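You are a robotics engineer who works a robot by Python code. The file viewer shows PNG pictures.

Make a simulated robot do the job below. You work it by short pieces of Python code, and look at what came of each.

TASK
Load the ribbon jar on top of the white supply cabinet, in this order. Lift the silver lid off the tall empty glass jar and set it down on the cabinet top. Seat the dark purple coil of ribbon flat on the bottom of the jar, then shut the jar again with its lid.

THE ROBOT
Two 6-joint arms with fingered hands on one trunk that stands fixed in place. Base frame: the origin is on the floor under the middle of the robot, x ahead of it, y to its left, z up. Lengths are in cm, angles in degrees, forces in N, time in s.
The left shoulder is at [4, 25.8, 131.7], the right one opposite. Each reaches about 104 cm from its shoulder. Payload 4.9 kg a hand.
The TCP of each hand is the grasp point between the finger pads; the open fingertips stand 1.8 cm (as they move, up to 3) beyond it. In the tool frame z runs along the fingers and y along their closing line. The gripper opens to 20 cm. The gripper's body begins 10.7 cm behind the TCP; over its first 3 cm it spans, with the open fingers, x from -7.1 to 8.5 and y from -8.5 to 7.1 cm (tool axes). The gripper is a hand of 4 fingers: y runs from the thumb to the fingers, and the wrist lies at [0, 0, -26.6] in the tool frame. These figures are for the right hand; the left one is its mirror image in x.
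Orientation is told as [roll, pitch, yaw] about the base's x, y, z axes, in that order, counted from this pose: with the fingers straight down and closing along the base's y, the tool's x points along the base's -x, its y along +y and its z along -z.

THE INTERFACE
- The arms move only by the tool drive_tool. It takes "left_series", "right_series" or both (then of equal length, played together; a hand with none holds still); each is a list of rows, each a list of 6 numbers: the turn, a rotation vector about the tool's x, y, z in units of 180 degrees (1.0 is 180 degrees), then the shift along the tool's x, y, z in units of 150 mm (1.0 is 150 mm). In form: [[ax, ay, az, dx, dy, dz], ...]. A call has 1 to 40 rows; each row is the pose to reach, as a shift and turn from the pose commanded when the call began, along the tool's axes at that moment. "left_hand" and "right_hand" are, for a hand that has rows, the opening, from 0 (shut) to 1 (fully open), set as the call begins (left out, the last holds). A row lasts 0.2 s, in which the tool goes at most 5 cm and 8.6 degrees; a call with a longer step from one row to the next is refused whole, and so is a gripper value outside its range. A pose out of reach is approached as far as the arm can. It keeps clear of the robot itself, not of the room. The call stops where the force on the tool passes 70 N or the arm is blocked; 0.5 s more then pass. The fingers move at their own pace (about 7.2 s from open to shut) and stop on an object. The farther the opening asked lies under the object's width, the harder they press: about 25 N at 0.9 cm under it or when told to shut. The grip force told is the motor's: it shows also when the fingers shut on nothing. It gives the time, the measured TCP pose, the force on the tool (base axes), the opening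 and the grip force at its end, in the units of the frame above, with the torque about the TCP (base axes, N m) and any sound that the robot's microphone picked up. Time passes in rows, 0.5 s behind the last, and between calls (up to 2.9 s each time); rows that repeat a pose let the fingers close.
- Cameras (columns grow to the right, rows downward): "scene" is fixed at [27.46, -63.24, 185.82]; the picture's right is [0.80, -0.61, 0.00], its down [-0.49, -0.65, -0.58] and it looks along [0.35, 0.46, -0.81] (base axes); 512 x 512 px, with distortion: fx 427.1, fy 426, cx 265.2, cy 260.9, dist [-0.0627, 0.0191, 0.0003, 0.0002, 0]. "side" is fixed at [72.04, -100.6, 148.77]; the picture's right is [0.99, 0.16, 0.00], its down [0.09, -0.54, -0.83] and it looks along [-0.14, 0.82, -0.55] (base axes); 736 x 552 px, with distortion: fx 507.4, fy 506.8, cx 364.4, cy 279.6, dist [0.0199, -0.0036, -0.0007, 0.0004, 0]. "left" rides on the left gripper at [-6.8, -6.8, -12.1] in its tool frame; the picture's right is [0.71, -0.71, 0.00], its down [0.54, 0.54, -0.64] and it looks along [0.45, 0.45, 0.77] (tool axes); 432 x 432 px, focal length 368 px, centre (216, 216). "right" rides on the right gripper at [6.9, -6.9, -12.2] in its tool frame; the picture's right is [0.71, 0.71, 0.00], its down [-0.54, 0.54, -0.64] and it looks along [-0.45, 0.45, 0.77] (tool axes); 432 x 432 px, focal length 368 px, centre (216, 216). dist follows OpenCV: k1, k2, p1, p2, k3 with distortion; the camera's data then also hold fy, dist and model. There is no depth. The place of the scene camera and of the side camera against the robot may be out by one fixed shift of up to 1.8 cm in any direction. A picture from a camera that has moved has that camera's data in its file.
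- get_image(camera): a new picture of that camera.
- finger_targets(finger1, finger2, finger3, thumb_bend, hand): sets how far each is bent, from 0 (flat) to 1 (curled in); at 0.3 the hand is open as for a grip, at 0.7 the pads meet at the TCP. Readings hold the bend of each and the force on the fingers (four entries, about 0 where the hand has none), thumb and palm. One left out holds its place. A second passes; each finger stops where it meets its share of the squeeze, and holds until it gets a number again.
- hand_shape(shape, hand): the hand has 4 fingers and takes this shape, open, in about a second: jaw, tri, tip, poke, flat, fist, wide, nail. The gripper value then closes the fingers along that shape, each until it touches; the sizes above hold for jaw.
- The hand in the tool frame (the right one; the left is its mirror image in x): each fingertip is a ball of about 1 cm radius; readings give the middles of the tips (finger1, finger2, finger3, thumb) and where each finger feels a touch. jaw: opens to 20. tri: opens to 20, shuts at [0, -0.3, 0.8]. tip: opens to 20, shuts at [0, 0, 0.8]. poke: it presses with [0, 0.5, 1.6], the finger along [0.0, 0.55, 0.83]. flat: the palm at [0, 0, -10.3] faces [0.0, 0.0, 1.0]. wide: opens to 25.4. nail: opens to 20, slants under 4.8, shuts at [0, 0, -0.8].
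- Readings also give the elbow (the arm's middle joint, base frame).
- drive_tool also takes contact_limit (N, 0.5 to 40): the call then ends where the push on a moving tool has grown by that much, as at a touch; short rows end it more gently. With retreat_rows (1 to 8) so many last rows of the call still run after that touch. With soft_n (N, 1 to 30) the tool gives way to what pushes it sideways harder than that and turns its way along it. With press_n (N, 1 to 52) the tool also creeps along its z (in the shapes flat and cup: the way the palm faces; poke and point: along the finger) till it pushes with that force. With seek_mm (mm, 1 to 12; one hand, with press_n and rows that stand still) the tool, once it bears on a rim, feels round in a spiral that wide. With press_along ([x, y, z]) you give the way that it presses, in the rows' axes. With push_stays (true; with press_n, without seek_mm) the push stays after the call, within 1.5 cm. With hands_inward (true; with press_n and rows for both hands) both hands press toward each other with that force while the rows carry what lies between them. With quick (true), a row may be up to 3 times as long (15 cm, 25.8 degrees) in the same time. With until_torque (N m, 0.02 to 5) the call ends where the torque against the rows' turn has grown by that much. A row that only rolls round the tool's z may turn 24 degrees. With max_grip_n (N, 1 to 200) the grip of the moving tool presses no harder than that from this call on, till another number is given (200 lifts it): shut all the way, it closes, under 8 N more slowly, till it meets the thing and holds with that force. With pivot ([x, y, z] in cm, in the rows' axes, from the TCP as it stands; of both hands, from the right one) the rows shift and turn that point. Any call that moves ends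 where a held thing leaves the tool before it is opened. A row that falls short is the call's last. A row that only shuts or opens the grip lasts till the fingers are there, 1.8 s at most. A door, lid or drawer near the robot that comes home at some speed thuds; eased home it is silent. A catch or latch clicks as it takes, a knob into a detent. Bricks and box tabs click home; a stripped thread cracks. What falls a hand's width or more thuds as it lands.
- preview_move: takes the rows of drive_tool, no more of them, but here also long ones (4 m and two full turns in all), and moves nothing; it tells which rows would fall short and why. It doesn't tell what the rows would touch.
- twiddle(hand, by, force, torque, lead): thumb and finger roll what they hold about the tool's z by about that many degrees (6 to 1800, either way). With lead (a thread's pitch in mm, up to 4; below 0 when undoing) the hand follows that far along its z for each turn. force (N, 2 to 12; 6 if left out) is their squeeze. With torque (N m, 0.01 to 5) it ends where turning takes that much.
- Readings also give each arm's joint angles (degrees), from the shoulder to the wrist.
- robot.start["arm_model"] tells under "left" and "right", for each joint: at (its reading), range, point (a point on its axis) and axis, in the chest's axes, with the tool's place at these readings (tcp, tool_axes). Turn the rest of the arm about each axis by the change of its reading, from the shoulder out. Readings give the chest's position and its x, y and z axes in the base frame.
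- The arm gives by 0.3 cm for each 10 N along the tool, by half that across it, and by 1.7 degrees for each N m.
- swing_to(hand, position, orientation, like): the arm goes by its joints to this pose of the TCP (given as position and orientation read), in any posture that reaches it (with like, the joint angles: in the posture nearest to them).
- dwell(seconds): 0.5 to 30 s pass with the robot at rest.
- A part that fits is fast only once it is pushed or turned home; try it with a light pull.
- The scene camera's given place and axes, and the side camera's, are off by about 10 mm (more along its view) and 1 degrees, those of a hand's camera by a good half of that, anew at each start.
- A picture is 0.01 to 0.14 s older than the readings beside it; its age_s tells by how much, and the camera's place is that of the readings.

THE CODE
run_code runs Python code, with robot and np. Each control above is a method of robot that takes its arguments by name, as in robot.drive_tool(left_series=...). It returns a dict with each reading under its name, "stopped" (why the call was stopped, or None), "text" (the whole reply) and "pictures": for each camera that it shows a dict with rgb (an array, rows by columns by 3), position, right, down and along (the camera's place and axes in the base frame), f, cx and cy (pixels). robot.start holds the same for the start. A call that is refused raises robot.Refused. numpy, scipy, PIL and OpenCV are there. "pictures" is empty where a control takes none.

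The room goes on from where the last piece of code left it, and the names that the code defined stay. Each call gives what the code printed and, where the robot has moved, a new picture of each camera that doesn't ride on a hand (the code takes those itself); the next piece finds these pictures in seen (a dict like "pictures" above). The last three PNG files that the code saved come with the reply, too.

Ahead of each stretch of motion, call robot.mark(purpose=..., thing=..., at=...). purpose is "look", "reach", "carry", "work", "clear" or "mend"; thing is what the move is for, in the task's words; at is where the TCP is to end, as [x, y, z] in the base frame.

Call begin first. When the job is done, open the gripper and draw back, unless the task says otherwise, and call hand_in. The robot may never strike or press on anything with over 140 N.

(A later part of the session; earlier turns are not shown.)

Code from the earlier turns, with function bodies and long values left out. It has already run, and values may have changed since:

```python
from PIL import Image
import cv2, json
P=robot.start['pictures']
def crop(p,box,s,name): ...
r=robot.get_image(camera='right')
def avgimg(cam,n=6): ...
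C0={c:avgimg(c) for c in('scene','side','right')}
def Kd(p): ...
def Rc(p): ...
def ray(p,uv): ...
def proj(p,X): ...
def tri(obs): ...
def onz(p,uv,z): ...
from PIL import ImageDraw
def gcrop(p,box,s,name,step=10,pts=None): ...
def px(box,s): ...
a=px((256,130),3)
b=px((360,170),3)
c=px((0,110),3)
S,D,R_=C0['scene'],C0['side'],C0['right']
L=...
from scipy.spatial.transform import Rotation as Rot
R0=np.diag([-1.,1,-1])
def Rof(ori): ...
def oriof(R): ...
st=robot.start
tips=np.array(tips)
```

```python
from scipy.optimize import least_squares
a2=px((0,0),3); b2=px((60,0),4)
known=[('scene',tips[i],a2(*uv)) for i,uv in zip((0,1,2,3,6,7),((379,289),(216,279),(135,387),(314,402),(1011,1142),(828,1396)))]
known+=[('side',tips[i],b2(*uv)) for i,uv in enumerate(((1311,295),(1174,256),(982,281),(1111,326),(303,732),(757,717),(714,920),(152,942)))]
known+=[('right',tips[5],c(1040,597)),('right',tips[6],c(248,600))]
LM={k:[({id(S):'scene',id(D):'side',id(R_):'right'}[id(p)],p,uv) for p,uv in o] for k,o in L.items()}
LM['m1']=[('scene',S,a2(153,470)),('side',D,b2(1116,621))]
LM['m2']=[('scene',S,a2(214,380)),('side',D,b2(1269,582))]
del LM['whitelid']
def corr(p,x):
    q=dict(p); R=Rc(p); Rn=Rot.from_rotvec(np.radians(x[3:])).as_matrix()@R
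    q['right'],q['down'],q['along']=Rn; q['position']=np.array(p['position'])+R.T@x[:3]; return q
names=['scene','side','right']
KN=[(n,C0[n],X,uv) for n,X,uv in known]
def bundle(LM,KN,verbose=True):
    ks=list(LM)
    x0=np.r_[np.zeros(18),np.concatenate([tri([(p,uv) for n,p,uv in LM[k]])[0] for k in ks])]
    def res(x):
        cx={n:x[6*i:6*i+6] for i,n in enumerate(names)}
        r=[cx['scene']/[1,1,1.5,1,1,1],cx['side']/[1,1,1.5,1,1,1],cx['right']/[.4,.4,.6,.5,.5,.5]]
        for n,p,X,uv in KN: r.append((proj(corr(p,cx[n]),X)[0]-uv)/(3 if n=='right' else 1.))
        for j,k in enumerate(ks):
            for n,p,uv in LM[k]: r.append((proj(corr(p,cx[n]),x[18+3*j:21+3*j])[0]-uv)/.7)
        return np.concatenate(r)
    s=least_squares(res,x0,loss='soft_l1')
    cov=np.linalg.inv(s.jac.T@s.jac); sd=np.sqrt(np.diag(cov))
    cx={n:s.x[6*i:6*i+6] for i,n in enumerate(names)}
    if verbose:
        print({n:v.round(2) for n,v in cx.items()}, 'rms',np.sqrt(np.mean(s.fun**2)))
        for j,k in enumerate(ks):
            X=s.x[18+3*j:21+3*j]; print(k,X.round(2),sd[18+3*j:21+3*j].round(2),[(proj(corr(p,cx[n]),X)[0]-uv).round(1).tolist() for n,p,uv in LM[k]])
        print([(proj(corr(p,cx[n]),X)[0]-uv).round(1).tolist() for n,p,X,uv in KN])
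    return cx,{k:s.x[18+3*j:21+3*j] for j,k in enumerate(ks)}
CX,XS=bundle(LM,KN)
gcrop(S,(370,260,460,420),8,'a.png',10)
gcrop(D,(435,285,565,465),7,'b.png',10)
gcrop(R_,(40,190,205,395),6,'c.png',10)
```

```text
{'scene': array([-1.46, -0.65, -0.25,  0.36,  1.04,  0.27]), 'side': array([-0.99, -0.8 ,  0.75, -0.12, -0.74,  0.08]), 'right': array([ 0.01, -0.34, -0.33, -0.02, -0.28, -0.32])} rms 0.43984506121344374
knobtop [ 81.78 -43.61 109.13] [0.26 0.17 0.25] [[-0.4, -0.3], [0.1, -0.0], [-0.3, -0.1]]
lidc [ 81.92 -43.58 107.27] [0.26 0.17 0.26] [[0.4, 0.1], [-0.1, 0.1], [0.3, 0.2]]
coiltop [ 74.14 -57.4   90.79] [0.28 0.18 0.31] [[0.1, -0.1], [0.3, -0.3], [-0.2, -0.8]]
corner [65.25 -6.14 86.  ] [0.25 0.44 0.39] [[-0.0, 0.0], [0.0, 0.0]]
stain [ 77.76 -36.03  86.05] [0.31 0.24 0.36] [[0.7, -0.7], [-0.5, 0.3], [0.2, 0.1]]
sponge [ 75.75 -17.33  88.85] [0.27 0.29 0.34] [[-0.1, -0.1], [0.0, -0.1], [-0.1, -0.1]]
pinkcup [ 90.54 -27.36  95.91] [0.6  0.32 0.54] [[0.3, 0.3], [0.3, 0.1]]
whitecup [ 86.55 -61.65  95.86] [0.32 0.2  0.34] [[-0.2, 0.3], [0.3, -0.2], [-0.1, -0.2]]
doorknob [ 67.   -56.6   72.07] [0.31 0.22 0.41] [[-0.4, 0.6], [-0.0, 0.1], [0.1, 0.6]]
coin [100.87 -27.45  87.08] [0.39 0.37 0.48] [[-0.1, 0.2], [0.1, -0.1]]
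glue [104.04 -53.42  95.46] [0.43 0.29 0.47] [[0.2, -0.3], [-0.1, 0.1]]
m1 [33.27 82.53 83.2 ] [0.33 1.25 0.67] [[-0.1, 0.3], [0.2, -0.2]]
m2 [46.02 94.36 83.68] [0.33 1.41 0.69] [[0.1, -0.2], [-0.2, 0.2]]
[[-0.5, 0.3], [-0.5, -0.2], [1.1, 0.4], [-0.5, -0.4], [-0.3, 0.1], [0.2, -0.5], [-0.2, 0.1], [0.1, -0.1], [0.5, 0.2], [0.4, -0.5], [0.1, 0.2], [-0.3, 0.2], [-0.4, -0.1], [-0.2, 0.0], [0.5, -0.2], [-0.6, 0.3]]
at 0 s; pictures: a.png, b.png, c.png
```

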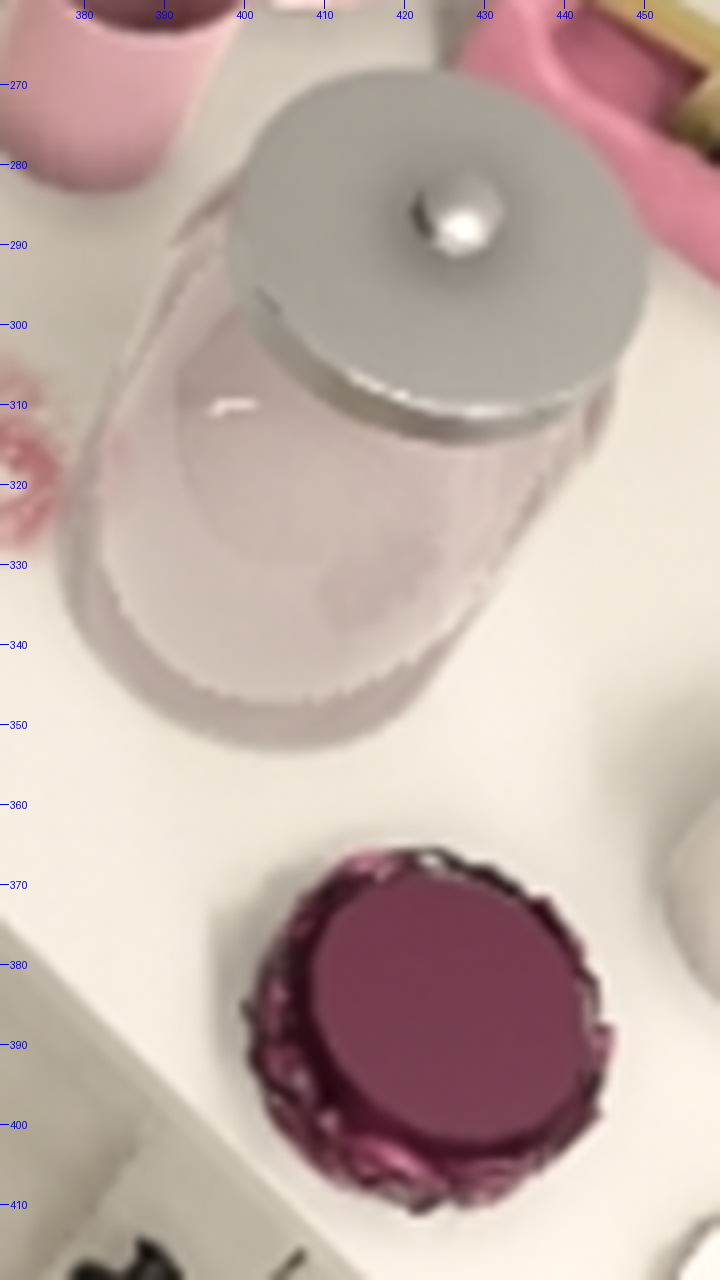

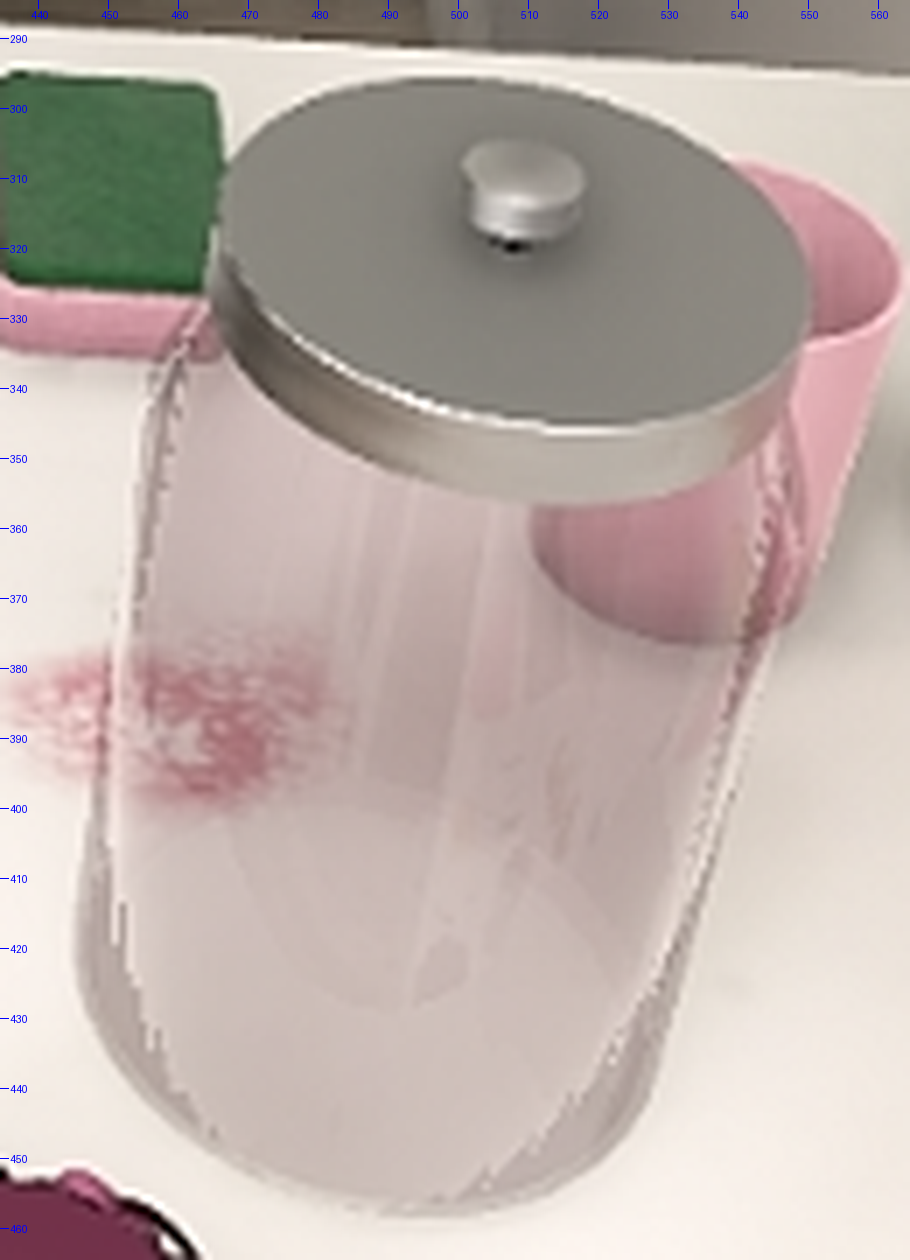

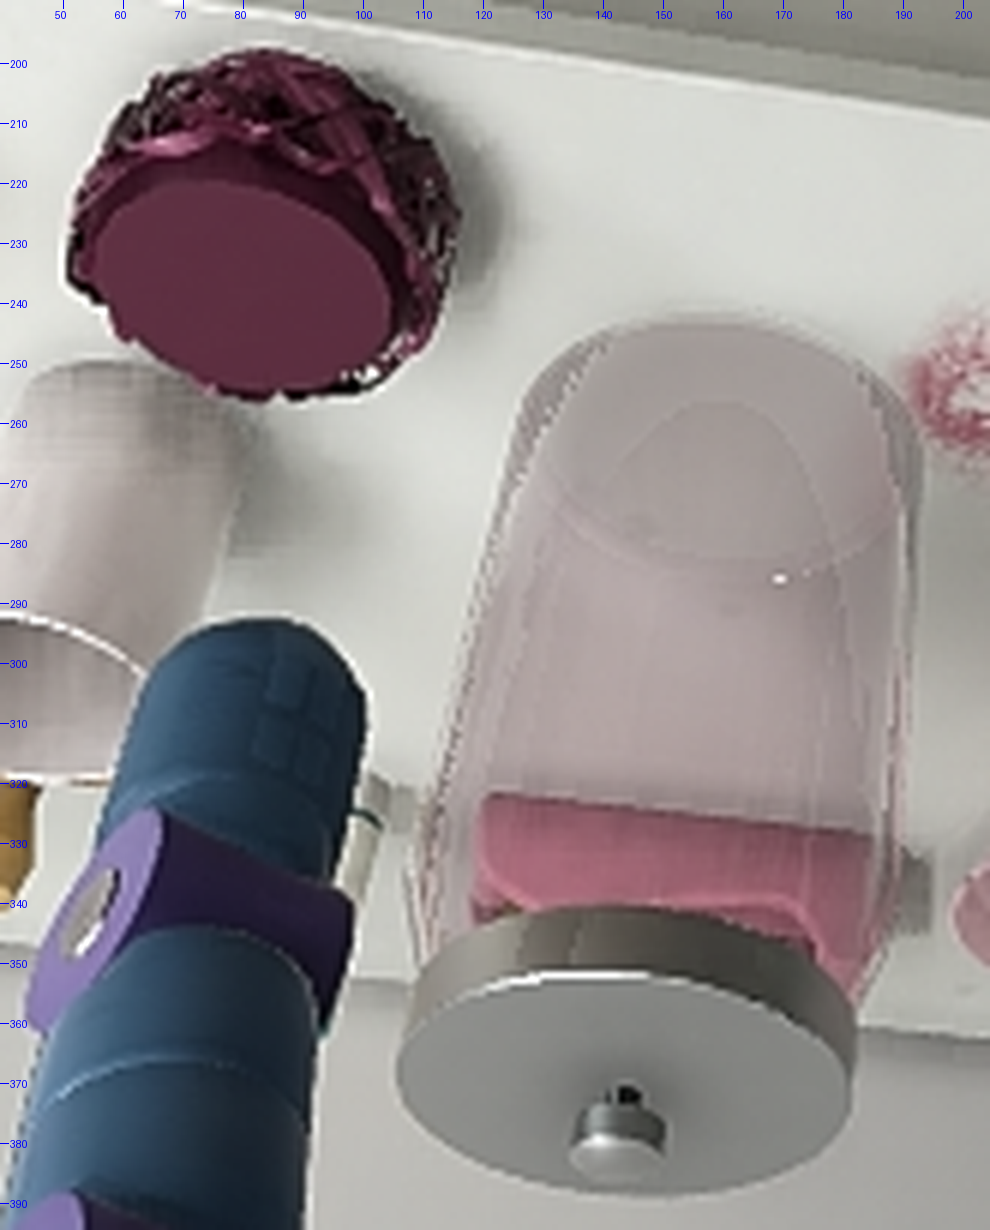

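```python
Sc,Dc,Rcam=[corr(C0[n],CX[n]) for n in names]
def circ(c,r,n=72):
    t=np.linspace(0,2*np.pi,n,endpoint=False); return np.c_[c[0]+r*np.cos(t),c[1]+r*np.sin(t),np.full(n,c[2])]
def fitcirc(obs,x0,z=None):
    def res(x):
        zz=x[2] if z is None else z
        return [np.hypot(*(onz(p,uv,zz)[:2]-x[:2]))-x[3] for p,uvs in obs for uv in uvs]+[0 if z is None else x[2]-z]
    s=least_squares(res,x0); return s.x.round(2),np.round(np.std(s.fun),3)
a=px((370,260),8);b=px((435,285),7);c=px((40,190),6)
M=lambda f,l:[f(*q) for q in l]
print('lid top',fitcirc([(Sc,M(a,[(400,68),(300,95),(238,210),(300,345),(480,410),(600,375),(649,280),(590,145)])),
 (Dc,M(b,[(450,77),(300,112),(219,215),(300,345),(560,431),(750,390),(812,300),(720,155),(600,99)])),
 (Rcam,M(c,[(397,1070),(480,992),(600,973),(780,1012),(853,1100),(780,1178),(650,1195),(480,1155)]))],[82,-43,107,5.5]))
print('lid low',fitcirc([(Sc,M(a,[(228,260),(270,355),(350,418),(460,445),(550,428)])),
 (Dc,M(b,[(208,300),(260,400),(400,478),(560,506),(700,485),(770,435)])),
 (Rcam,M(c,[(415,985),(480,930),(600,905),(750,930),(830,985)]))],[82,-43,105,5.5]))
print('jar base',fitcirc([(Sc,M(a,[(57,570),(90,660),(180,732),(280,752),(380,725)])),
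 (Dc,M(b,[(74,960),(120,1075),(250,1180),(420,1218),(560,1190),(645,1110)])),
 (Rcam,M(c,[(530,395),(600,337),(700,315),(830,340),(915,420)]))],[82,-43,86,6.5]))
print('coil top',fitcirc([(Sc,M(a,[(312,975),(345,900),(420,870),(520,905),(596,1030),(560,1115),(480,1141),(370,1098)])),
 (Rcam,M(c,[(92,268),(130,205),(215,181),(330,212),(391,305),(350,372),(260,391),(150,352)]))],[74,-57,91,4.5]))
print('coil outer',fitcirc([(Sc,M(a,[(243,1010),(290,920),(350,858),(430,848),(545,900),(612,1040),(590,1125)])),
 (Rcam,M(c,[(66,270),(110,335),(220,400),(320,402),(410,360),(445,280)]))],[74,-57,90,5],z=89.8))
def ovl():
    return np.r_[circ((81.9,-43.6,107.3),5.65),circ((81.9,-43.6,86),6.5),circ((81.9,-43.6,102.5),6.5),circ((74.14,-57.4,90.8),4.25),circ((74.14,-57.4,89.8),5.2),circ((74.14,-57.4,86),4.8)]
gcrop(Sc,(370,260,460,420),8,'a.png',10,ovl())
gcrop(Dc,(385,285,565,545),5,'b.png',10,ovl())
gcrop(Rcam,(40,190,205,395),6,'c.png',10,ovl())
```

```text
lid top (array([ 81.88, -43.51, 107.48,   5.48]), np.float64(0.093))
lid low (array([ 81.81, -43.7 , 105.83,   5.44]), np.float64(0.076))
jar base (array([ 81.91, -43.47,  86.81,   6.35]), np.float64(0.086))
coil top (array([ 74.42, -57.33,  90.5 ,   3.95]), np.float64(0.071))
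coil outer (array([ 74.21, -57.26,  89.8 ,   5.16]), np.float64(0.24))
at 0 s; pictures: a.png, b.png, c.png
```

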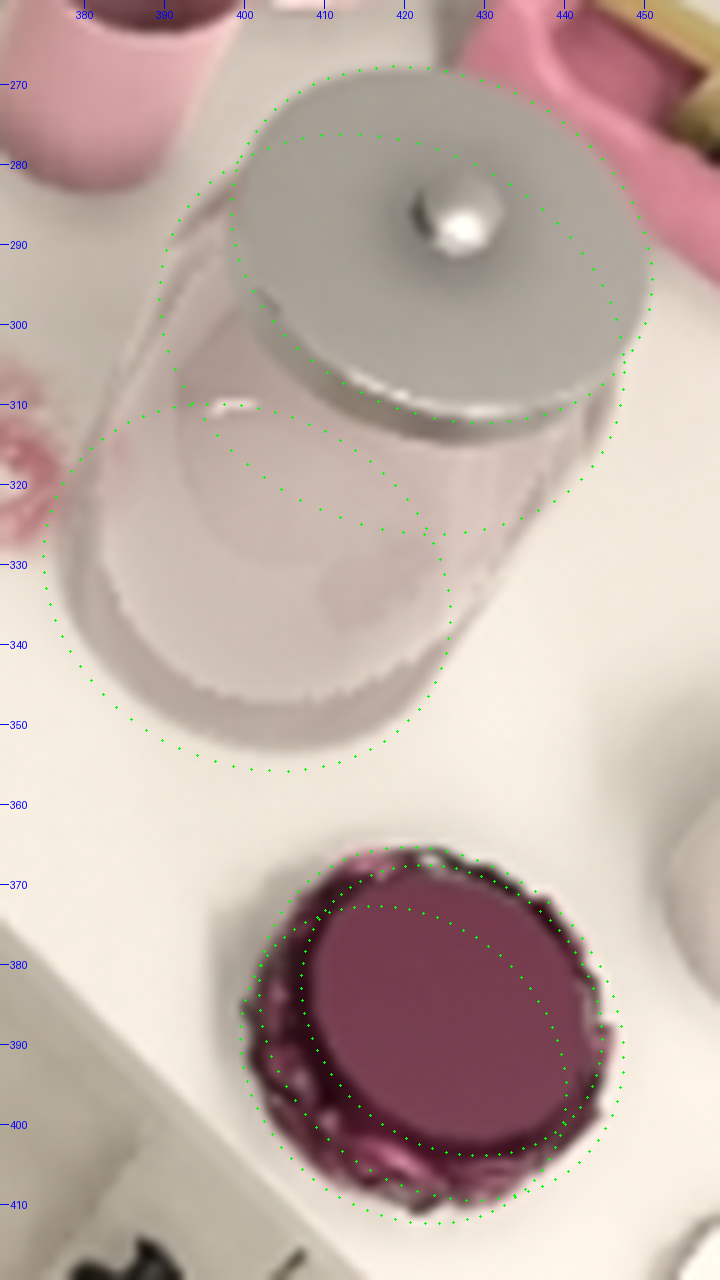

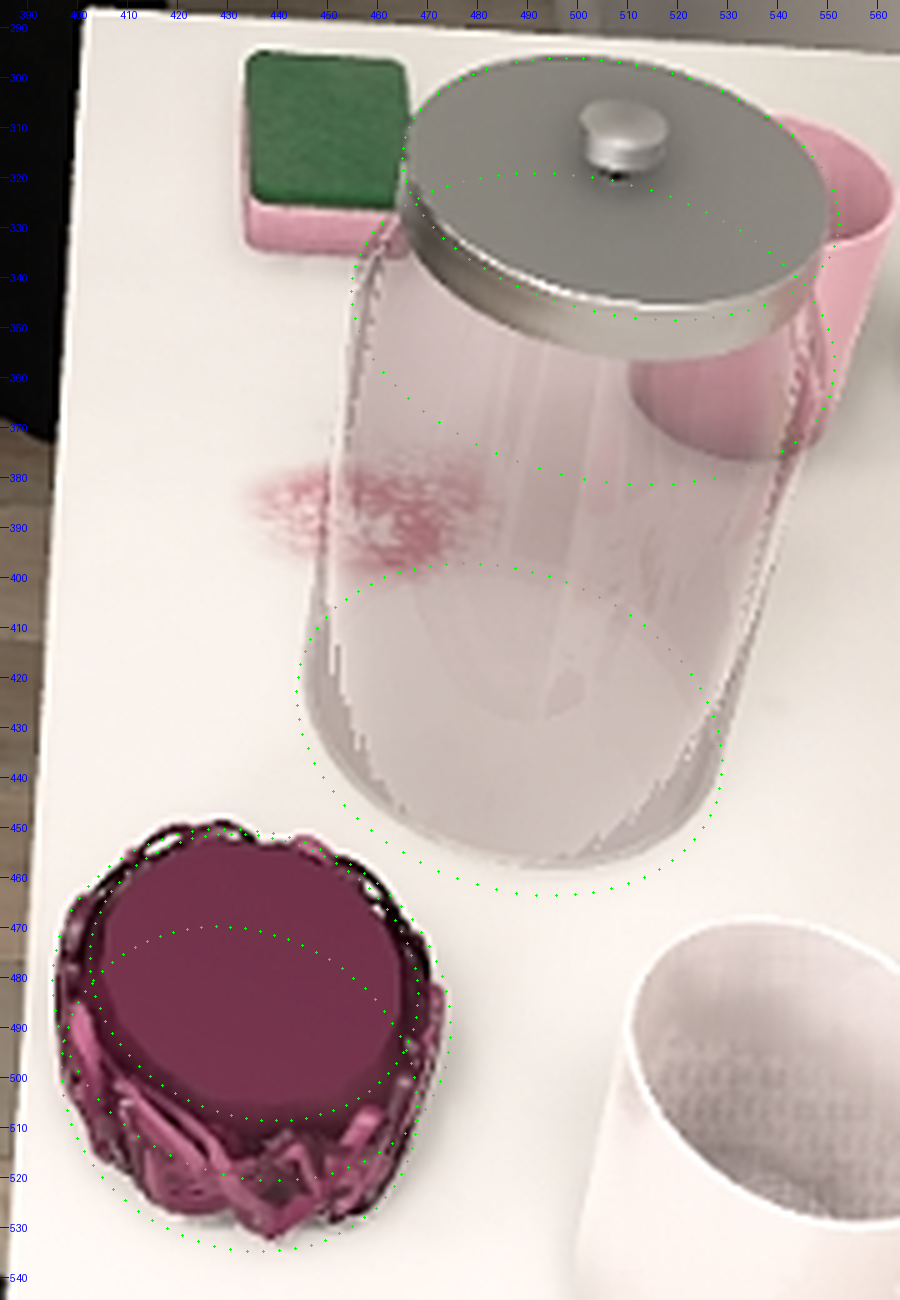

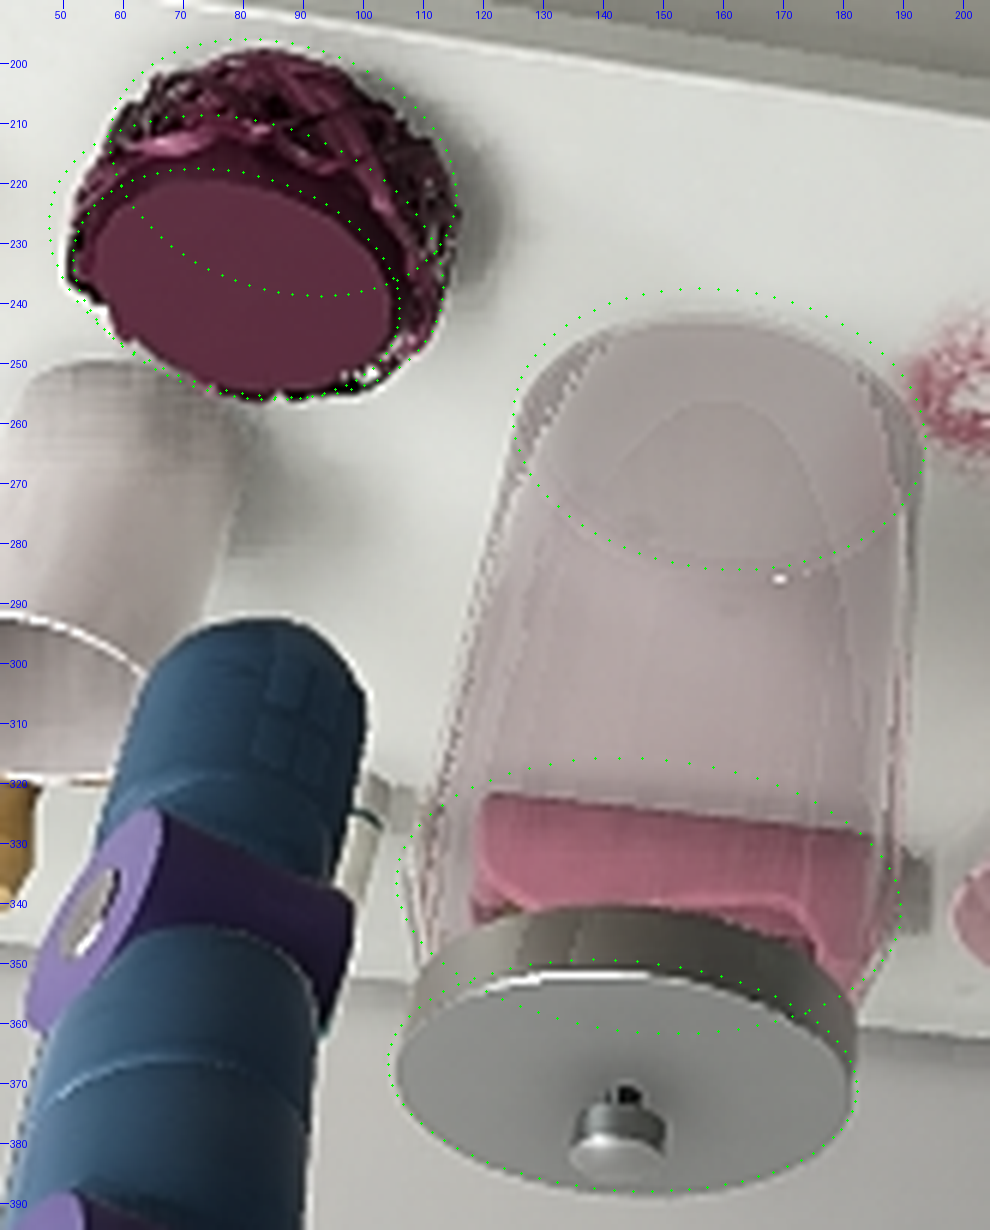

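```python
def topmap(p,z=86,s=10):
    ys=np.arange(0,-95,-1/s); xs=np.arange(115,60,-1/s)
    X,Y=np.meshgrid(xs,ys,indexing='ij'); uv=proj(p,np.c_[X.ravel(),Y.ravel(),np.full(X.size,z)]).reshape(*X.shape,2).astype(np.float32)
    im=Image.fromarray(cv2.remap(p['rgb'],uv[...,0],uv[...,1],cv2.INTER_CUBIC)); d=ImageDraw.Draw(im)
    for y in range(0,-95,-10): d.line([(-y*s,0),(-y*s,im.height)],fill=(0,0,255)); d.text((-y*s+2,2),str(y),fill=(255,0,0))
    for x in range(70,115,10): d.line([(0,(115-x)*s),(im.width,(115-x)*s)],fill=(0,0,255)); d.text((2,(115-x)*s),str(x),fill=(255,0,0))
    return np.array(im)
Image.fromarray(np.vstack([topmap(Sc),topmap(Rcam)])).save('a.png')
Image.fromarray(topmap(Dc)).save('b.png')
AM=robot.start['arm_model']['right']; CH=np.array([0,0,131.7])
def fk(q):
    R=np.eye(3);t=np.zeros(3)
    for i in range(7):
        ax=np.array(AM['axis'][i])
        if not ax.any(): continue
        Ri=Rot.from_rotvec(ax/np.linalg.norm(ax)*np.radians(q[i]-AM['at'][i])).as_matrix(); p=np.array(AM['point'][i])
        t=t+R@(p-Ri@p); R=R@Ri
    return R@np.array(AM['tcp'])+t+CH, R@np.array(AM['tool_axes']).T
def ik(p,R,q0):
    idx=[0,1,3,4,5,6]; rg=np.array(AM['range'])[idx]
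    def f(x):
        q=np.zeros(7);q[idx]=x;P_,R2=fk(q); return np.r_[P_-p,30*Rot.from_matrix(R2@R.T).as_rotvec()]
    s=least_squares(f,np.clip(np.array(q0)[idx],rg[:,0]+.1,rg[:,1]-.1),bounds=(rg[:,0],rg[:,1])); q=np.zeros(7);q[idx]=s.x; return q.round(1),round(float(np.linalg.norm(s.fun)),2)
def Rtilt(yaw,tilt,az):
    # fingers lean by tilt toward azimuth az
    ax=np.array([np.sin(np.radians(az)),-np.cos(np.radians(az)),0])
    return Rot.from_rotvec(ax*np.radians(tilt)).as_matrix()@Rof([0,0,yaw])
cur={'p':np.array(st['right_position']),'R':Rof(st['right_orientation'])}
def row(p,R):
    return list(Rot.from_matrix(cur['R'].T@R).as_rotvec()/np.pi)+list(cur['R'].T@(np.array(p)-cur['p'])/15)
for tilt in(0,6,8,10,12):
    R=Rtilt(-58,tilt,-13); p=np.array([81.85,-43.55,108.8])-1.0*R[:,2]
    print(tilt,R[:,2].round(2),ik(p,R,AM['at']),ik(p+[0,0,5],R,AM['at']))
    print(robot.preview_move(right_series=[row(p+[0,0,5],R),row(p,R)])['text'])
```

```text
0 [ 0.  0. -1.] (array([  43.7,   34.8,    0. ,   71.9, -164. ,  114.8,  105.8]), 20.11) (array([  45.5,   36.5,    0. ,   74.9, -164. ,  118.5,  106.5]), 21.04)
right hand would fall short: row 1, 2 (row 1: joint 2 at its end (1 is at the shoulder); short by 29.0 cm and 19.0 degrees; no clear posture reaches the last pose from here; it does with the tool turned by [16.0, -25.0, 0.0] degrees about the base axes)
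right fingertips at the last pose, as now bent (base frame): [[76.1, -34.2, 108.9], [91.1, -37.6, 108.9], [87.7, -52.7, 108.9], [72.5, -49.3, 108.9]]
6 [ 0.1  -0.02 -0.99] (array([  42.7,   34.9,    0. ,   74. , -164. ,  111.5,  106.4]), 18.33) (array([  44.6,   36.6,    0. ,   76.9, -164. ,  115.2,  107. ]), 19.23)
right hand would fall short: row 1, 2 (row 1: joint 2 at its end (1 is at the shoulder); short by 27.8 cm and 18.0 degrees; another posture of the arm reaches the last pose)
right fingertips at the last pose, as now bent (base frame): [[76.1, -34.2, 108.1], [91.0, -37.6, 109.7], [87.6, -52.7, 109.7], [72.6, -49.3, 108.1]]
8 [ 0.14 -0.03 -0.99] (array([  42.3,   34.9,    0. ,   74.7, -164. ,  110.3,  106.7]), 17.75) (array([  44.3,   36.6,    0. ,   77.6, -164. ,  114.1,  107.2]), 18.64)
right hand would fall short: row 1, 2 (row 1: joint 2 at its end (1 is at the shoulder); short by 27.5 cm and 18.0 degrees; another posture of the arm reaches the last pose)
right fingertips at the last pose, as now bent (base frame): [[76.1, -34.2, 107.8], [91.0, -37.6, 109.9], [87.6, -52.6, 109.9], [72.6, -49.3, 107.8]]
10 [ 0.17 -0.04 -0.98] (array([  41.9,   34.9,    0. ,   75.5, -164. ,  109.2,  107. ]), 17.17) (array([  43.9,   36.6,    0. ,   78.2, -164. ,  112.9,  107.5]), 18.06)
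right hand would fall short: row 1, 2 (row 1: joint 2 at its end (1 is at the shoulder); short by 27.1 cm and 18.0 degrees; another posture of the arm reaches the last pose)
right fingertips at the last pose, as now bent (base frame): [[76.1, -34.2, 107.5], [90.9, -37.6, 110.2], [87.5, -52.6, 110.2], [72.6, -49.3, 107.5]]
12 [ 0.2  -0.05 -0.98] (array([  41.5,   34.9,    0. ,   76.2, -164. ,  108. ,  107.4]), 16.61) (array([  43.6,   36.6,    0. ,   78.9, -164. ,  111.7,  107.8]), 17.48)
right hand would fall short: row 1, 2 (row 1: joint 2 at its end (1 is at the shoulder); short by 26.6 cm and 19.0 degrees; another posture of the arm reaches the last pose)
right fingertips at the last pose, as now bent (base frame): [[76.2, -34.2, 107.3], [90.9, -37.6, 110.5], [87.5, -52.6, 110.5], [72.7, -49.3, 107.3]]
at 0 s; pictures: scene, side, a.png, b.png
```

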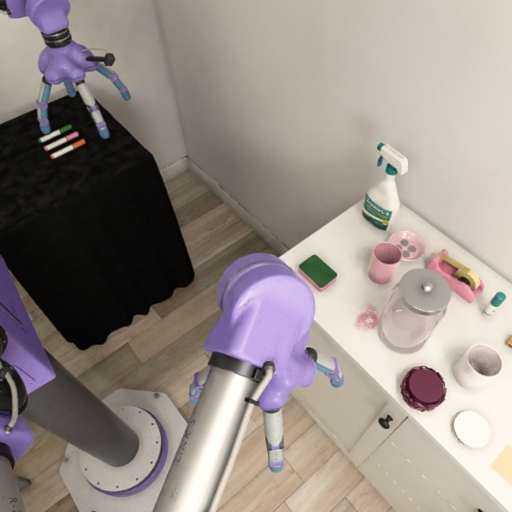

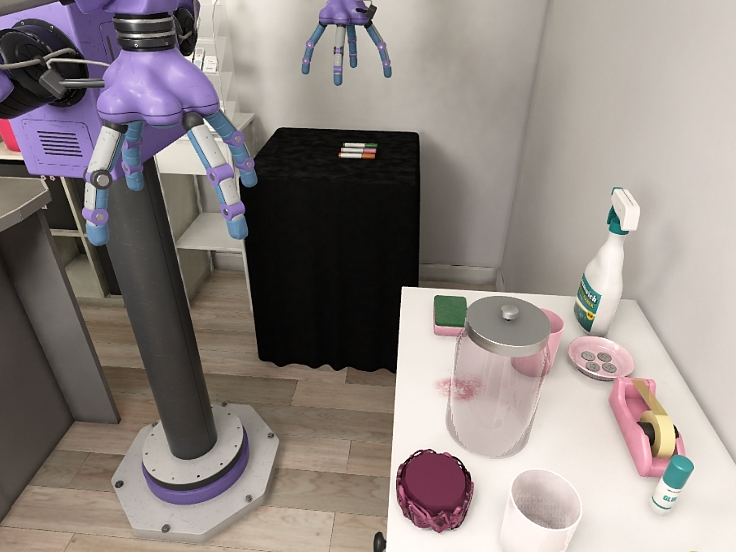

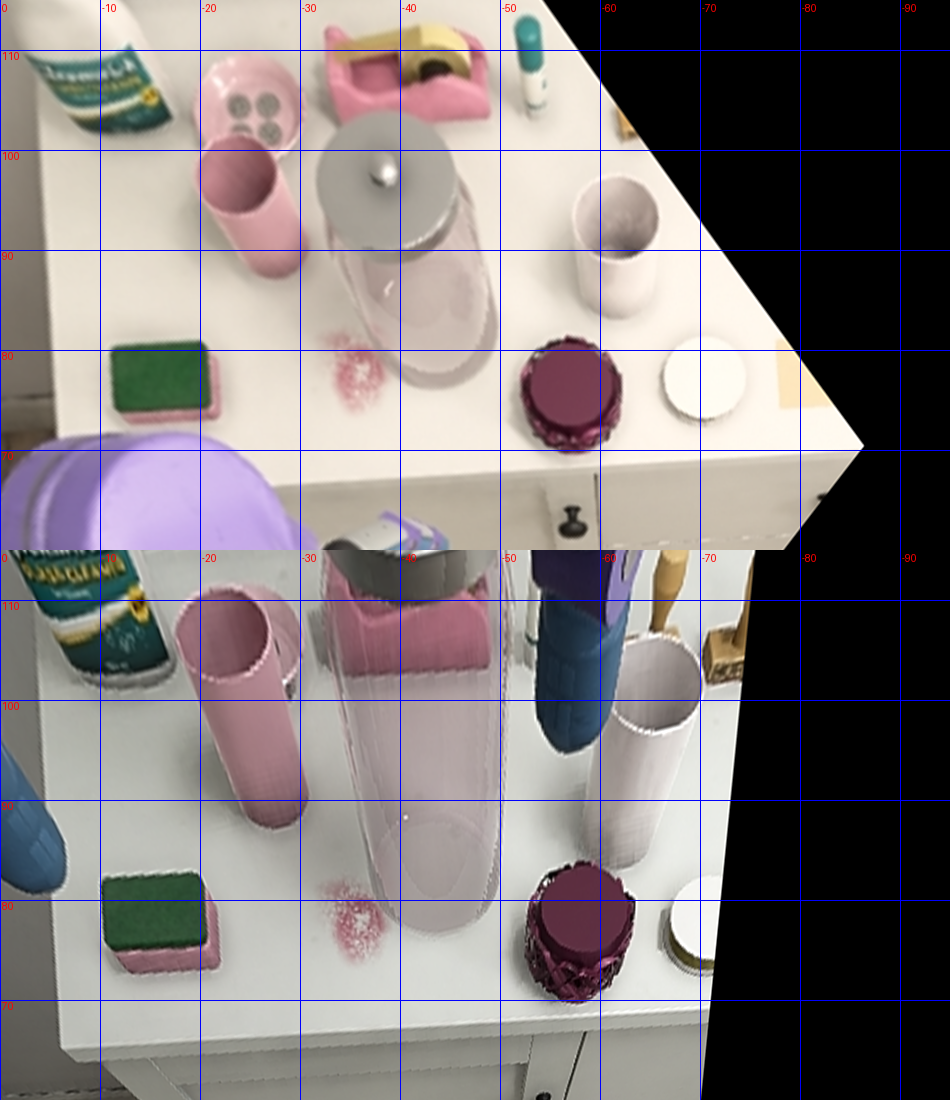

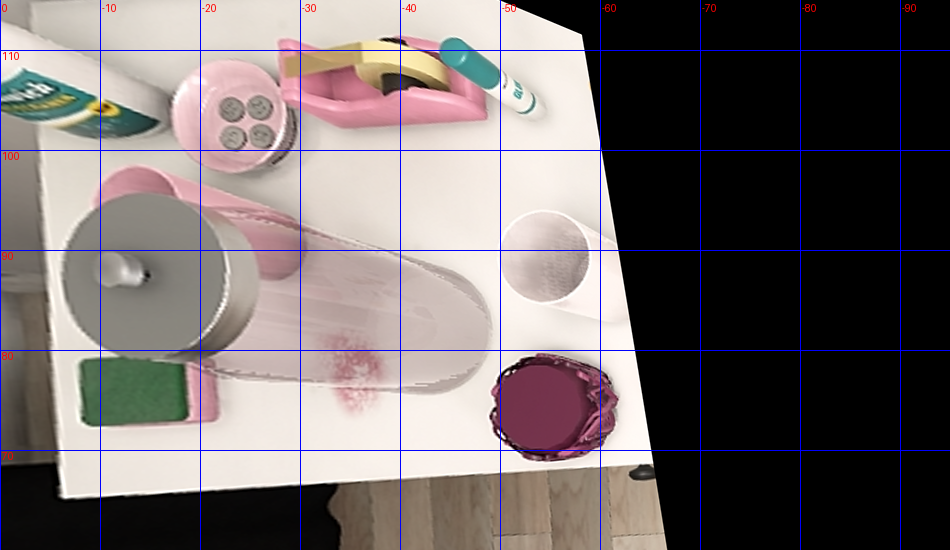

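```python
rng=np.random.default_rng(0)
def allik(p,R,n=40):
    rg=np.array(AM['range']);out=[]
    for _ in range(n):
        q,e=ik(p,R,rng.uniform(rg[:,0],rg[:,1]))
        if e<.05 and not any(np.abs(q-o).max()<2 for o in out): out.append(q)
    return sorted([o.tolist() for o in out])
for tilt in(8,12,20,30):
    R=Rtilt(-58,tilt,-15)
    for nm,g in(('jar',[81.85,-43.55,109.5]),('lid',[73,-28.5,89.5]),('coil',[74.3,-57.3,89.5])):
        print(tilt,nm,allik(np.array(g)-R[:,2],R,25))
```

```text
8 jar [[78.0, 13.2, 0.0, 30.0, 46.3, -125.0, -0.3], [78.1, 13.2, 0.0, 29.9, 138.6, 124.9, 92.1]]
8 lid [[41.0, 1.8, 0.0, 69.8, 132.8, 129.5, 100.1], [41.0, 1.8, 0.0, 69.9, 46.1, -129.5, 13.4]]
8 coil [[54.8, 25.8, 0.0, 39.7, 160.6, 108.3, 93.6], [54.8, 25.8, 0.0, 39.8, 50.0, -108.3, -17.0]]
12 jar [[71.3, 13.6, 0.0, 42.3, 138.3, 127.9, 91.1], [71.3, 13.6, 0.0, 42.4, 49.6, -127.9, 2.4]]
12 lid [[37.8, 1.4, 0.0, 74.7, 133.7, 125.9, 102.3], [37.8, 1.4, 0.0, 74.8, 42.5, -125.9, 11.1]]
12 coil [[49.0, 27.0, 0.0, 48.6, 52.4, -107.2, -15.6], [49.1, 27.0, 0.0, 48.6, 164.0, 107.2, 96.1]]
20 jar [[62.1, 14.5, 0.0, 58.4, 50.3, -126.2, 3.0], [62.1, 14.5, 0.0, 58.4, 141.1, 126.2, 93.8]]
20 lid [[31.7, 0.3, 0.0, 83.1, 34.6, -117.4, 6.0], [31.7, 0.3, 0.0, 83.1, 135.8, 117.4, 107.2]]
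20 coil [[39.7, 29.4, 0.0, 61.4, 53.8, -101.0, -14.7]]
30 jar [[52.9, 15.7, 0.0, 72.5, 47.0, -118.5, 0.6], [53.0, 15.7, 0.0, 72.4, 146.9, 118.5, 100.5]]
30 lid [[24.4, -1.3, 0.0, 91.3, 24.2, -104.7, -0.6], [24.4, -1.3, 0.0, 91.3, 138.3, 104.7, 113.5]]
30 coil [[29.9, 32.2, 0.0, 72.6, 52.0, -89.3, -15.2]]
at 0 s; pictures: none, as the robot has not moved
```

```python
q0=np.array(AM['at'])
tl=np.array([[11,0,.8],[0,11,.8],[-11,0,.8],[0,-11,.8]])
for pe in([62,-41,124],[72,-42,122]):
  R=Rtilt(-58,8,-13)
  for q1 in allik(np.array(pe,float),R,25):
    print(pe,q1)
    for s in np.linspace(0,1,11):
        p,Rr=fk(q0+(np.array(q1)-q0)*s); d=np.array(pe)-cur['p'];u=np.clip((p-cur['p'])@d/(d@d),0,1)
        print('  ',round(s,1),p.round(0),Rr[:,2].round(2),'dev',np.linalg.norm(p-cur['p']-u*d).round(0),'minz',(p+tl@Rr.T)[:,2].min().round(0))
```

```text
at 0 s; pictures: none, as the robot has not moved
```

```python
qA=[78,13,0,30,46,-125,0]
for xy in([81.85,-43.55],[73,-28.5],[74.3,-57.3],[70,-43],[60,-43]):
  for z in(110,114,118,124):
    out=[]
    for tilt in(6,8,10,14,20,26,32,40):
        R=Rtilt(-58,tilt,-13); q,e=ik(np.array([*xy,z])-R[:,2],R,qA)
        if e<.05: out.append((tilt,q[[0,1,3,4,5]].round().astype(int).tolist()))
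    print(xy,z,[o[0] for o in out],out[:2])
```

```text
[81.85, -43.55] 110 [6, 8, 10, 14, 20, 26, 32, 40] [(6, [85, 13, 18, 42, -120]), (8, [79, 13, 30, 47, -125])]
[81.85, -43.55] 114 [8, 10, 14, 20, 26, 32, 40] [(8, [84, 13, 26, 47, -127]), (10, [79, 13, 34, 50, -130])]
[81.85, -43.55] 118 [8, 10, 14, 20, 26, 32, 40] [(8, [91, 13, 18, 44, -125]), (10, [85, 13, 29, 49, -132])]
[81.85, -43.55] 124 [14, 20, 26, 32, 40] [(14, [87, 13, 34, 52, -137]), (20, [78, 14, 50, 56, -139])]
[73, -28.5] 110 [20, 26, 32, 40] [(20, [48, 1, 88, 66, -159]), (26, [44, 0, 94, 54, -148])]
[73, -28.5] 114 [26, 32, 40] [(26, [48, 0, 94, 62, -158]), (32, [44, -1, 99, 50, -146])]
[73, -28.5] 118 [32, 40] [(32, [49, -1, 98, 58, -155]), (40, [44, -2, 105, 42, -140])]
[73, -28.5] 124 [40] [(40, [51, -2, 102, 51, -151])]
[74.3, -57.3] 110 [6, 8, 10, 14, 20, 26, 32, 40] [(6, [71, 26, 42, 63, -139]), (8, [68, 27, 46, 65, -139])]
[74.3, -57.3] 114 [6, 8, 10, 14, 20, 26, 32, 40] [(6, [76, 26, 39, 64, -143]), (8, [73, 27, 44, 67, -144])]
[74.3, -57.3] 118 [6, 8, 10, 14, 20, 26, 32, 40] [(6, [81, 26, 35, 64, -146]), (8, [78, 26, 41, 67, -147])]
[74.3, -57.3] 124 [6, 8, 10, 14, 20, 26, 32, 40] [(6, [93, 24, 24, 57, -144]), (8, [88, 25, 33, 63, -149])]
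[70, -43] 110 [20, 26, 32, 40] [(20, [45, 22, 91, 85, -157]), (26, [41, 24, 97, 76, -145])]
[70, -43] 114 [26, 32, 40] [(26, [45, 23, 96, 84, -155]), (32, [41, 25, 102, 75, -143])]
[70, -43] 118 [32, 40] [(32, [46, 25, 100, 82, -152]), (40, [40, 28, 107, 71, -136])]
[70, -43] 124 [40] [(40, [48, 26, 105, 79, -148])]
[60, -43] 110 [26, 32, 40] [(26, [28, 39, 116, 99, -150]), (32, [22, 44, 120, 88, -134])]
[60, -43] 114 [32, 40] [(32, [28, 43, 120, 96, -144]), (40, [20, 52, 126, 83, -122])]
[60, -43] 118 [32, 40] [(32, [35, 41, 119, 108, -159]), (40, [27, 50, 125, 90, -132])]
[60, -43] 124 [40] [(40, [38, 44, 122, 105, -153])]
at 0 s; pictures: none, as the robot has not moved
```

```python
def simswing(pe,R,verbose=False):
  for q1 in allik(np.array(pe,float),R,15):
    dv=[];mz=[]
    for s in np.linspace(0,1,21):
        p,Rr=fk(q0+(np.array(q1)-q0)*s); d=np.array(pe)-cur['p'];u=np.clip((p-cur['p'])@d/(d@d),0,1)
        dv.append(np.linalg.norm(p-cur['p']-u*d));mz.append((p+tl@Rr.T)[:,2].min())
        if verbose: print('  ',round(s,2),p.round(0),Rr[:,2].round(2),round(dv[-1]),round(mz[-1]))
    print(pe,q1,'dev',round(max(dv)),'minz',round(min(mz)))
simswing([81,-43.5,122],Rtilt(-58,16,-13),True)
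simswing([70,-43,122],Rtilt(-58,42,-13))
simswing([60,-43,122],Rtilt(-58,42,-13))
simswing([75,-43,135],Rtilt(-58,60,-13))
simswing([75,-43,150],Rtilt(-58,90,-13))
```

```text
0.0 [ 39. -44. 122.] [-0.  0. -1.] 0 121
   0.05 [ 44. -42. 124.] [ 0.18  0.18 -0.97] 3 121
   0.1 [ 50. -40. 128.] [ 0.35  0.36 -0.86] 7 122
   0.15 [ 54. -38. 133.] [ 0.51  0.53 -0.68] 12 126
   0.2 [ 58. -37. 140.] [ 0.63  0.64 -0.44] 19 132
   0.25 [ 61. -38. 147.] [ 0.71  0.69 -0.15] 26 138
   0.3 [ 64. -41. 155.] [0.75 0.65 0.14] 33 146
   0.35 [ 65. -46. 161.] [0.75 0.52 0.4 ] 39 153
   0.4 [ 66. -53. 166.] [0.73 0.33 0.59] 44 159
   0.45 [ 67. -60. 168.] [0.71 0.09 0.7 ] 49 162
   0.5 [ 68. -67. 167.] [ 0.68 -0.17  0.71] 51 161
   0.55 [ 70. -74. 164.] [ 0.67 -0.4   0.62] 52 156
   0.6 [ 73. -78. 159.] [ 0.68 -0.58  0.45] 50 149
   0.65 [ 75. -80. 152.] [ 0.69 -0.69  0.23] 47 142
   0.7 [ 78. -79. 145.] [ 0.7  -0.71 -0.02] 43 134
   0.75 [ 81. -76. 138.] [ 0.7  -0.66 -0.27] 36 127
   0.8 [ 83. -71. 132.] [ 0.67 -0.55 -0.5 ] 29 122
   0.85 [ 84. -64. 128.] [ 0.61 -0.4  -0.68] 22 119
   0.9 [ 84. -57. 124.] [ 0.52 -0.26 -0.82] 14 118
   0.95 [ 83. -50. 123.] [ 0.4  -0.14 -0.91] 7 118
   1.0 [ 81. -44. 122.] [ 0.27 -0.06 -0.96] 0 119
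[81, -43.5, 122] [78.0, 13.9, 0.0, 46.7, 57.1, -140.1, 10.3] dev 52 minz 118
   0.0 [ 39. -44. 122.] [-0.  0. -1.] 0 121
   0.05 [ 38. -40. 124.] [-0.06  0.27 -0.96] 5 121
   0.1 [ 37. -36. 128.] [-0.13  0.51 -0.85] 11 123
   0.15 [ 35. -33. 133.] [-0.21  0.71 -0.67] 16 126
   0.2 [ 34. -32. 139.] [-0.3   0.84 -0.46] 22 130
   0.25 [ 32. -33. 145.] [-0.41  0.89 -0.22] 27 135
   0.3 [ 30. -36. 151.] [-0.53  0.85  0.01] 32 141
   0.35 [ 28. -41. 156.] [-0.65  0.73  0.22] 36 146
   0.4 [ 26. -47. 160.] [-0.76  0.54  0.37] 40 150
   0.45 [ 26. -54. 161.] [-0.84  0.3   0.45] 42 152
   0.5 [ 27. -62. 161.] [-0.88  0.03  0.47] 44 153
   0.55 [ 29. -69. 158.] [-0.88 -0.24  0.4 ] 45 150
   0.6 [ 33. -76. 154.] [-0.83 -0.48  0.28] 45 145
   0.65 [ 38. -80. 149.] [-0.73 -0.68  0.1 ] 45 138
   0.7 [ 44. -82. 143.] [-0.59 -0.8  -0.1 ] 43 132
   0.75 [ 51. -81. 137.] [-0.41 -0.85 -0.32] 40 126
   0.8 [ 59. -78. 132.] [-0.23 -0.82 -0.52] 35 122
   0.85 [ 66. -72. 127.] [-0.05 -0.71 -0.7 ] 29 119
   0.9 [ 73. -64. 124.] [ 0.1  -0.53 -0.84] 21 117
   0.95 [ 78. -54. 122.] [ 0.21 -0.31 -0.93] 11 117
   1.0 [ 81. -43. 122.] [ 0.27 -0.06 -0.96] 0 119
[81, -43.5, 122] [78.1, 13.8, 0.0, 46.6, 129.0, 140.1, 82.2] dev 45 minz 117
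[70, -43, 122] [43.2, 26.9, 0.0, 106.5, 71.2, -137.4, 21.9] dev 40 minz 116
[70, -43, 122] [43.2, 26.9, 0.0, 106.5, 147.1, 137.4, 97.7] dev 41 minz 116
[60, -43, 122] [-2.9, 132.2, 0.0, 123.9, 94.4, -45.6, 34.7] dev 28 minz 116
[60, -43, 122] [-2.9, 132.3, 0.0, 123.9, -109.2, 45.5, -169.0] dev 5 minz 115
[60, -43, 122] [32.0, 47.8, 0.0, 123.9, 92.2, -136.8, 39.4] dev 38 minz 116
[75, -43, 135] [52.6, 22.8, 0.0, 103.9, 150.8, 119.7, 104.9] dev 43 minz 120
[75, -43, 135] [52.6, 22.9, 0.0, 103.9, 52.3, -119.7, 6.4] dev 34 minz 120
[75, -43, 150] [52.7, 24.3, 0.0, 109.4, 32.2, -86.8, -7.1] dev 25 minz 119
[75, -43, 150] [52.7, 24.3, 0.0, 109.4, 161.6, 86.8, 122.2] dev 44 minz 120
at 0 s; pictures: none, as the robot has not moved
```

```python
def show(r):
    print({k:r[k] for k in r if k.startswith('right_') or k in('t','stopped')})
    ex=[l for l in r['text'].split('\n') if not l.startswith(('left_','right_','chest','t:'))]
    if ex: print(ex)
pe=np.array([80,-43.3,122.]);R=Rtilt(-58,18,-13)
q,e=ik(pe,R,qA);print(q,e,oriof(R))
robot.mark(purpose='reach',thing='silver lid',at=pe.tolist())
try:
    r=robot.swing_to(hand='right',position=pe.tolist(),orientation=oriof(R).tolist(),like=q.tolist())
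    show(r);cur={'p':pe,'R':R}
except robot.Refused as ex: print('refused',ex)
```

```text
[  73.8   14.4    0.    54.8   61.5 -144.2   14.1] 0.0 [ 12.93931844 -12.62141648 -59.4369994 ]
{'stopped': None, 't': 12.6, 'right_position': [80.05, -43.28, 121.98], 'right_orientation': [13.0, -12.6, -59.4], 'right_force': [0.8, -0.1, 0.6], 'right_torque': [-0.03, 0.01, -0.04], 'right_opening': 19.98, 'right_grasp_force': 0.0, 'right_shape': 'jaw', 'right_bend': [0.3, 0.3, 0.3, 0.3], 'right_finger forces': [0.0, 0.1, 0.1, 0.1, 0.1, 0.0], 'right_fingertips': [[11.06, -0.03, 0.83], [0.01, 10.9, 0.78], [-10.88, 0.04, 0.79], [0.02, -11.04, 0.74]], 'right_joint angles': [73.9, 14.4, 0.0, 54.6, 61.4, -144.1, 14.2], 'right_elbow': [39.93, -34.95, 125.12]}
at 13 s; pictures: scene, side
```

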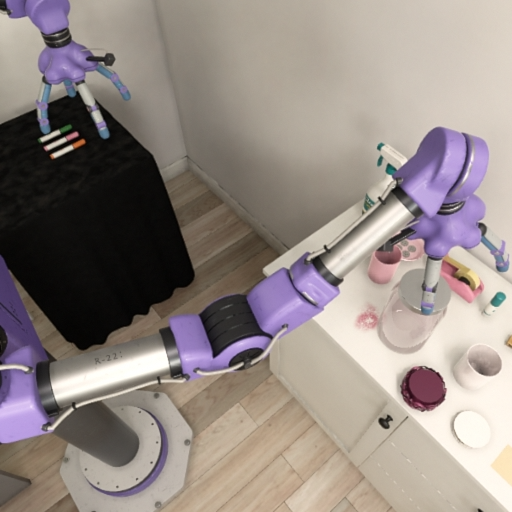

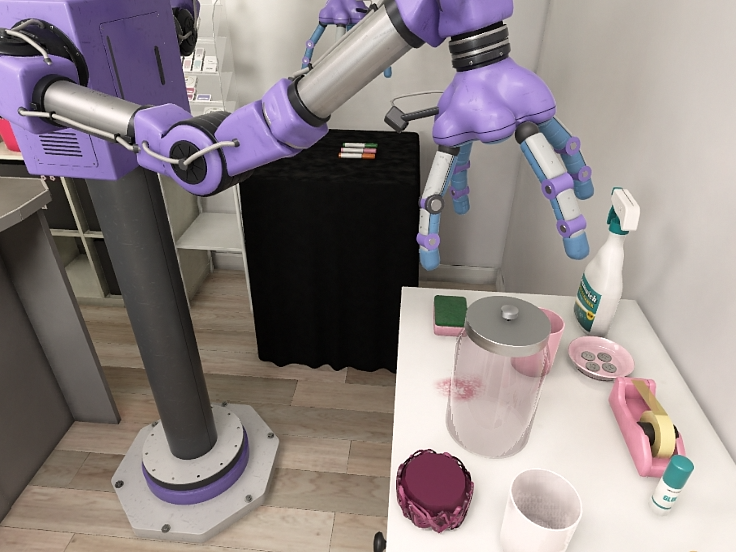

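```python
C1={c:avgimg(c) for c in names}; r1=r
def tipsof(r): return np.array(r['right_position'])+np.array(r['right_fingertips'])@Rof(r['right_orientation']).T
t1=tipsof(r1)
def cc(C,n): return corr(C[n],CX[n])
pts=np.r_[t1,circ((81.88,-43.55,107.45),5.46),circ((81.88,-43.55,105.8),5.46),circ((81.88,-43.55,109.1),1.1,20)]
gcrop(cc(C1,'right'),(0,0,432,432),3,'a.png',20,pts)
gcrop(cc(C1,'side'),(400,160,620,370),5,'b.png',20,pts)
gcrop(cc(C1,'scene'),(250,220,512,360),5,'c.png',20,pts)
```

```text
at 13 s; pictures: a.png, b.png, c.png
```

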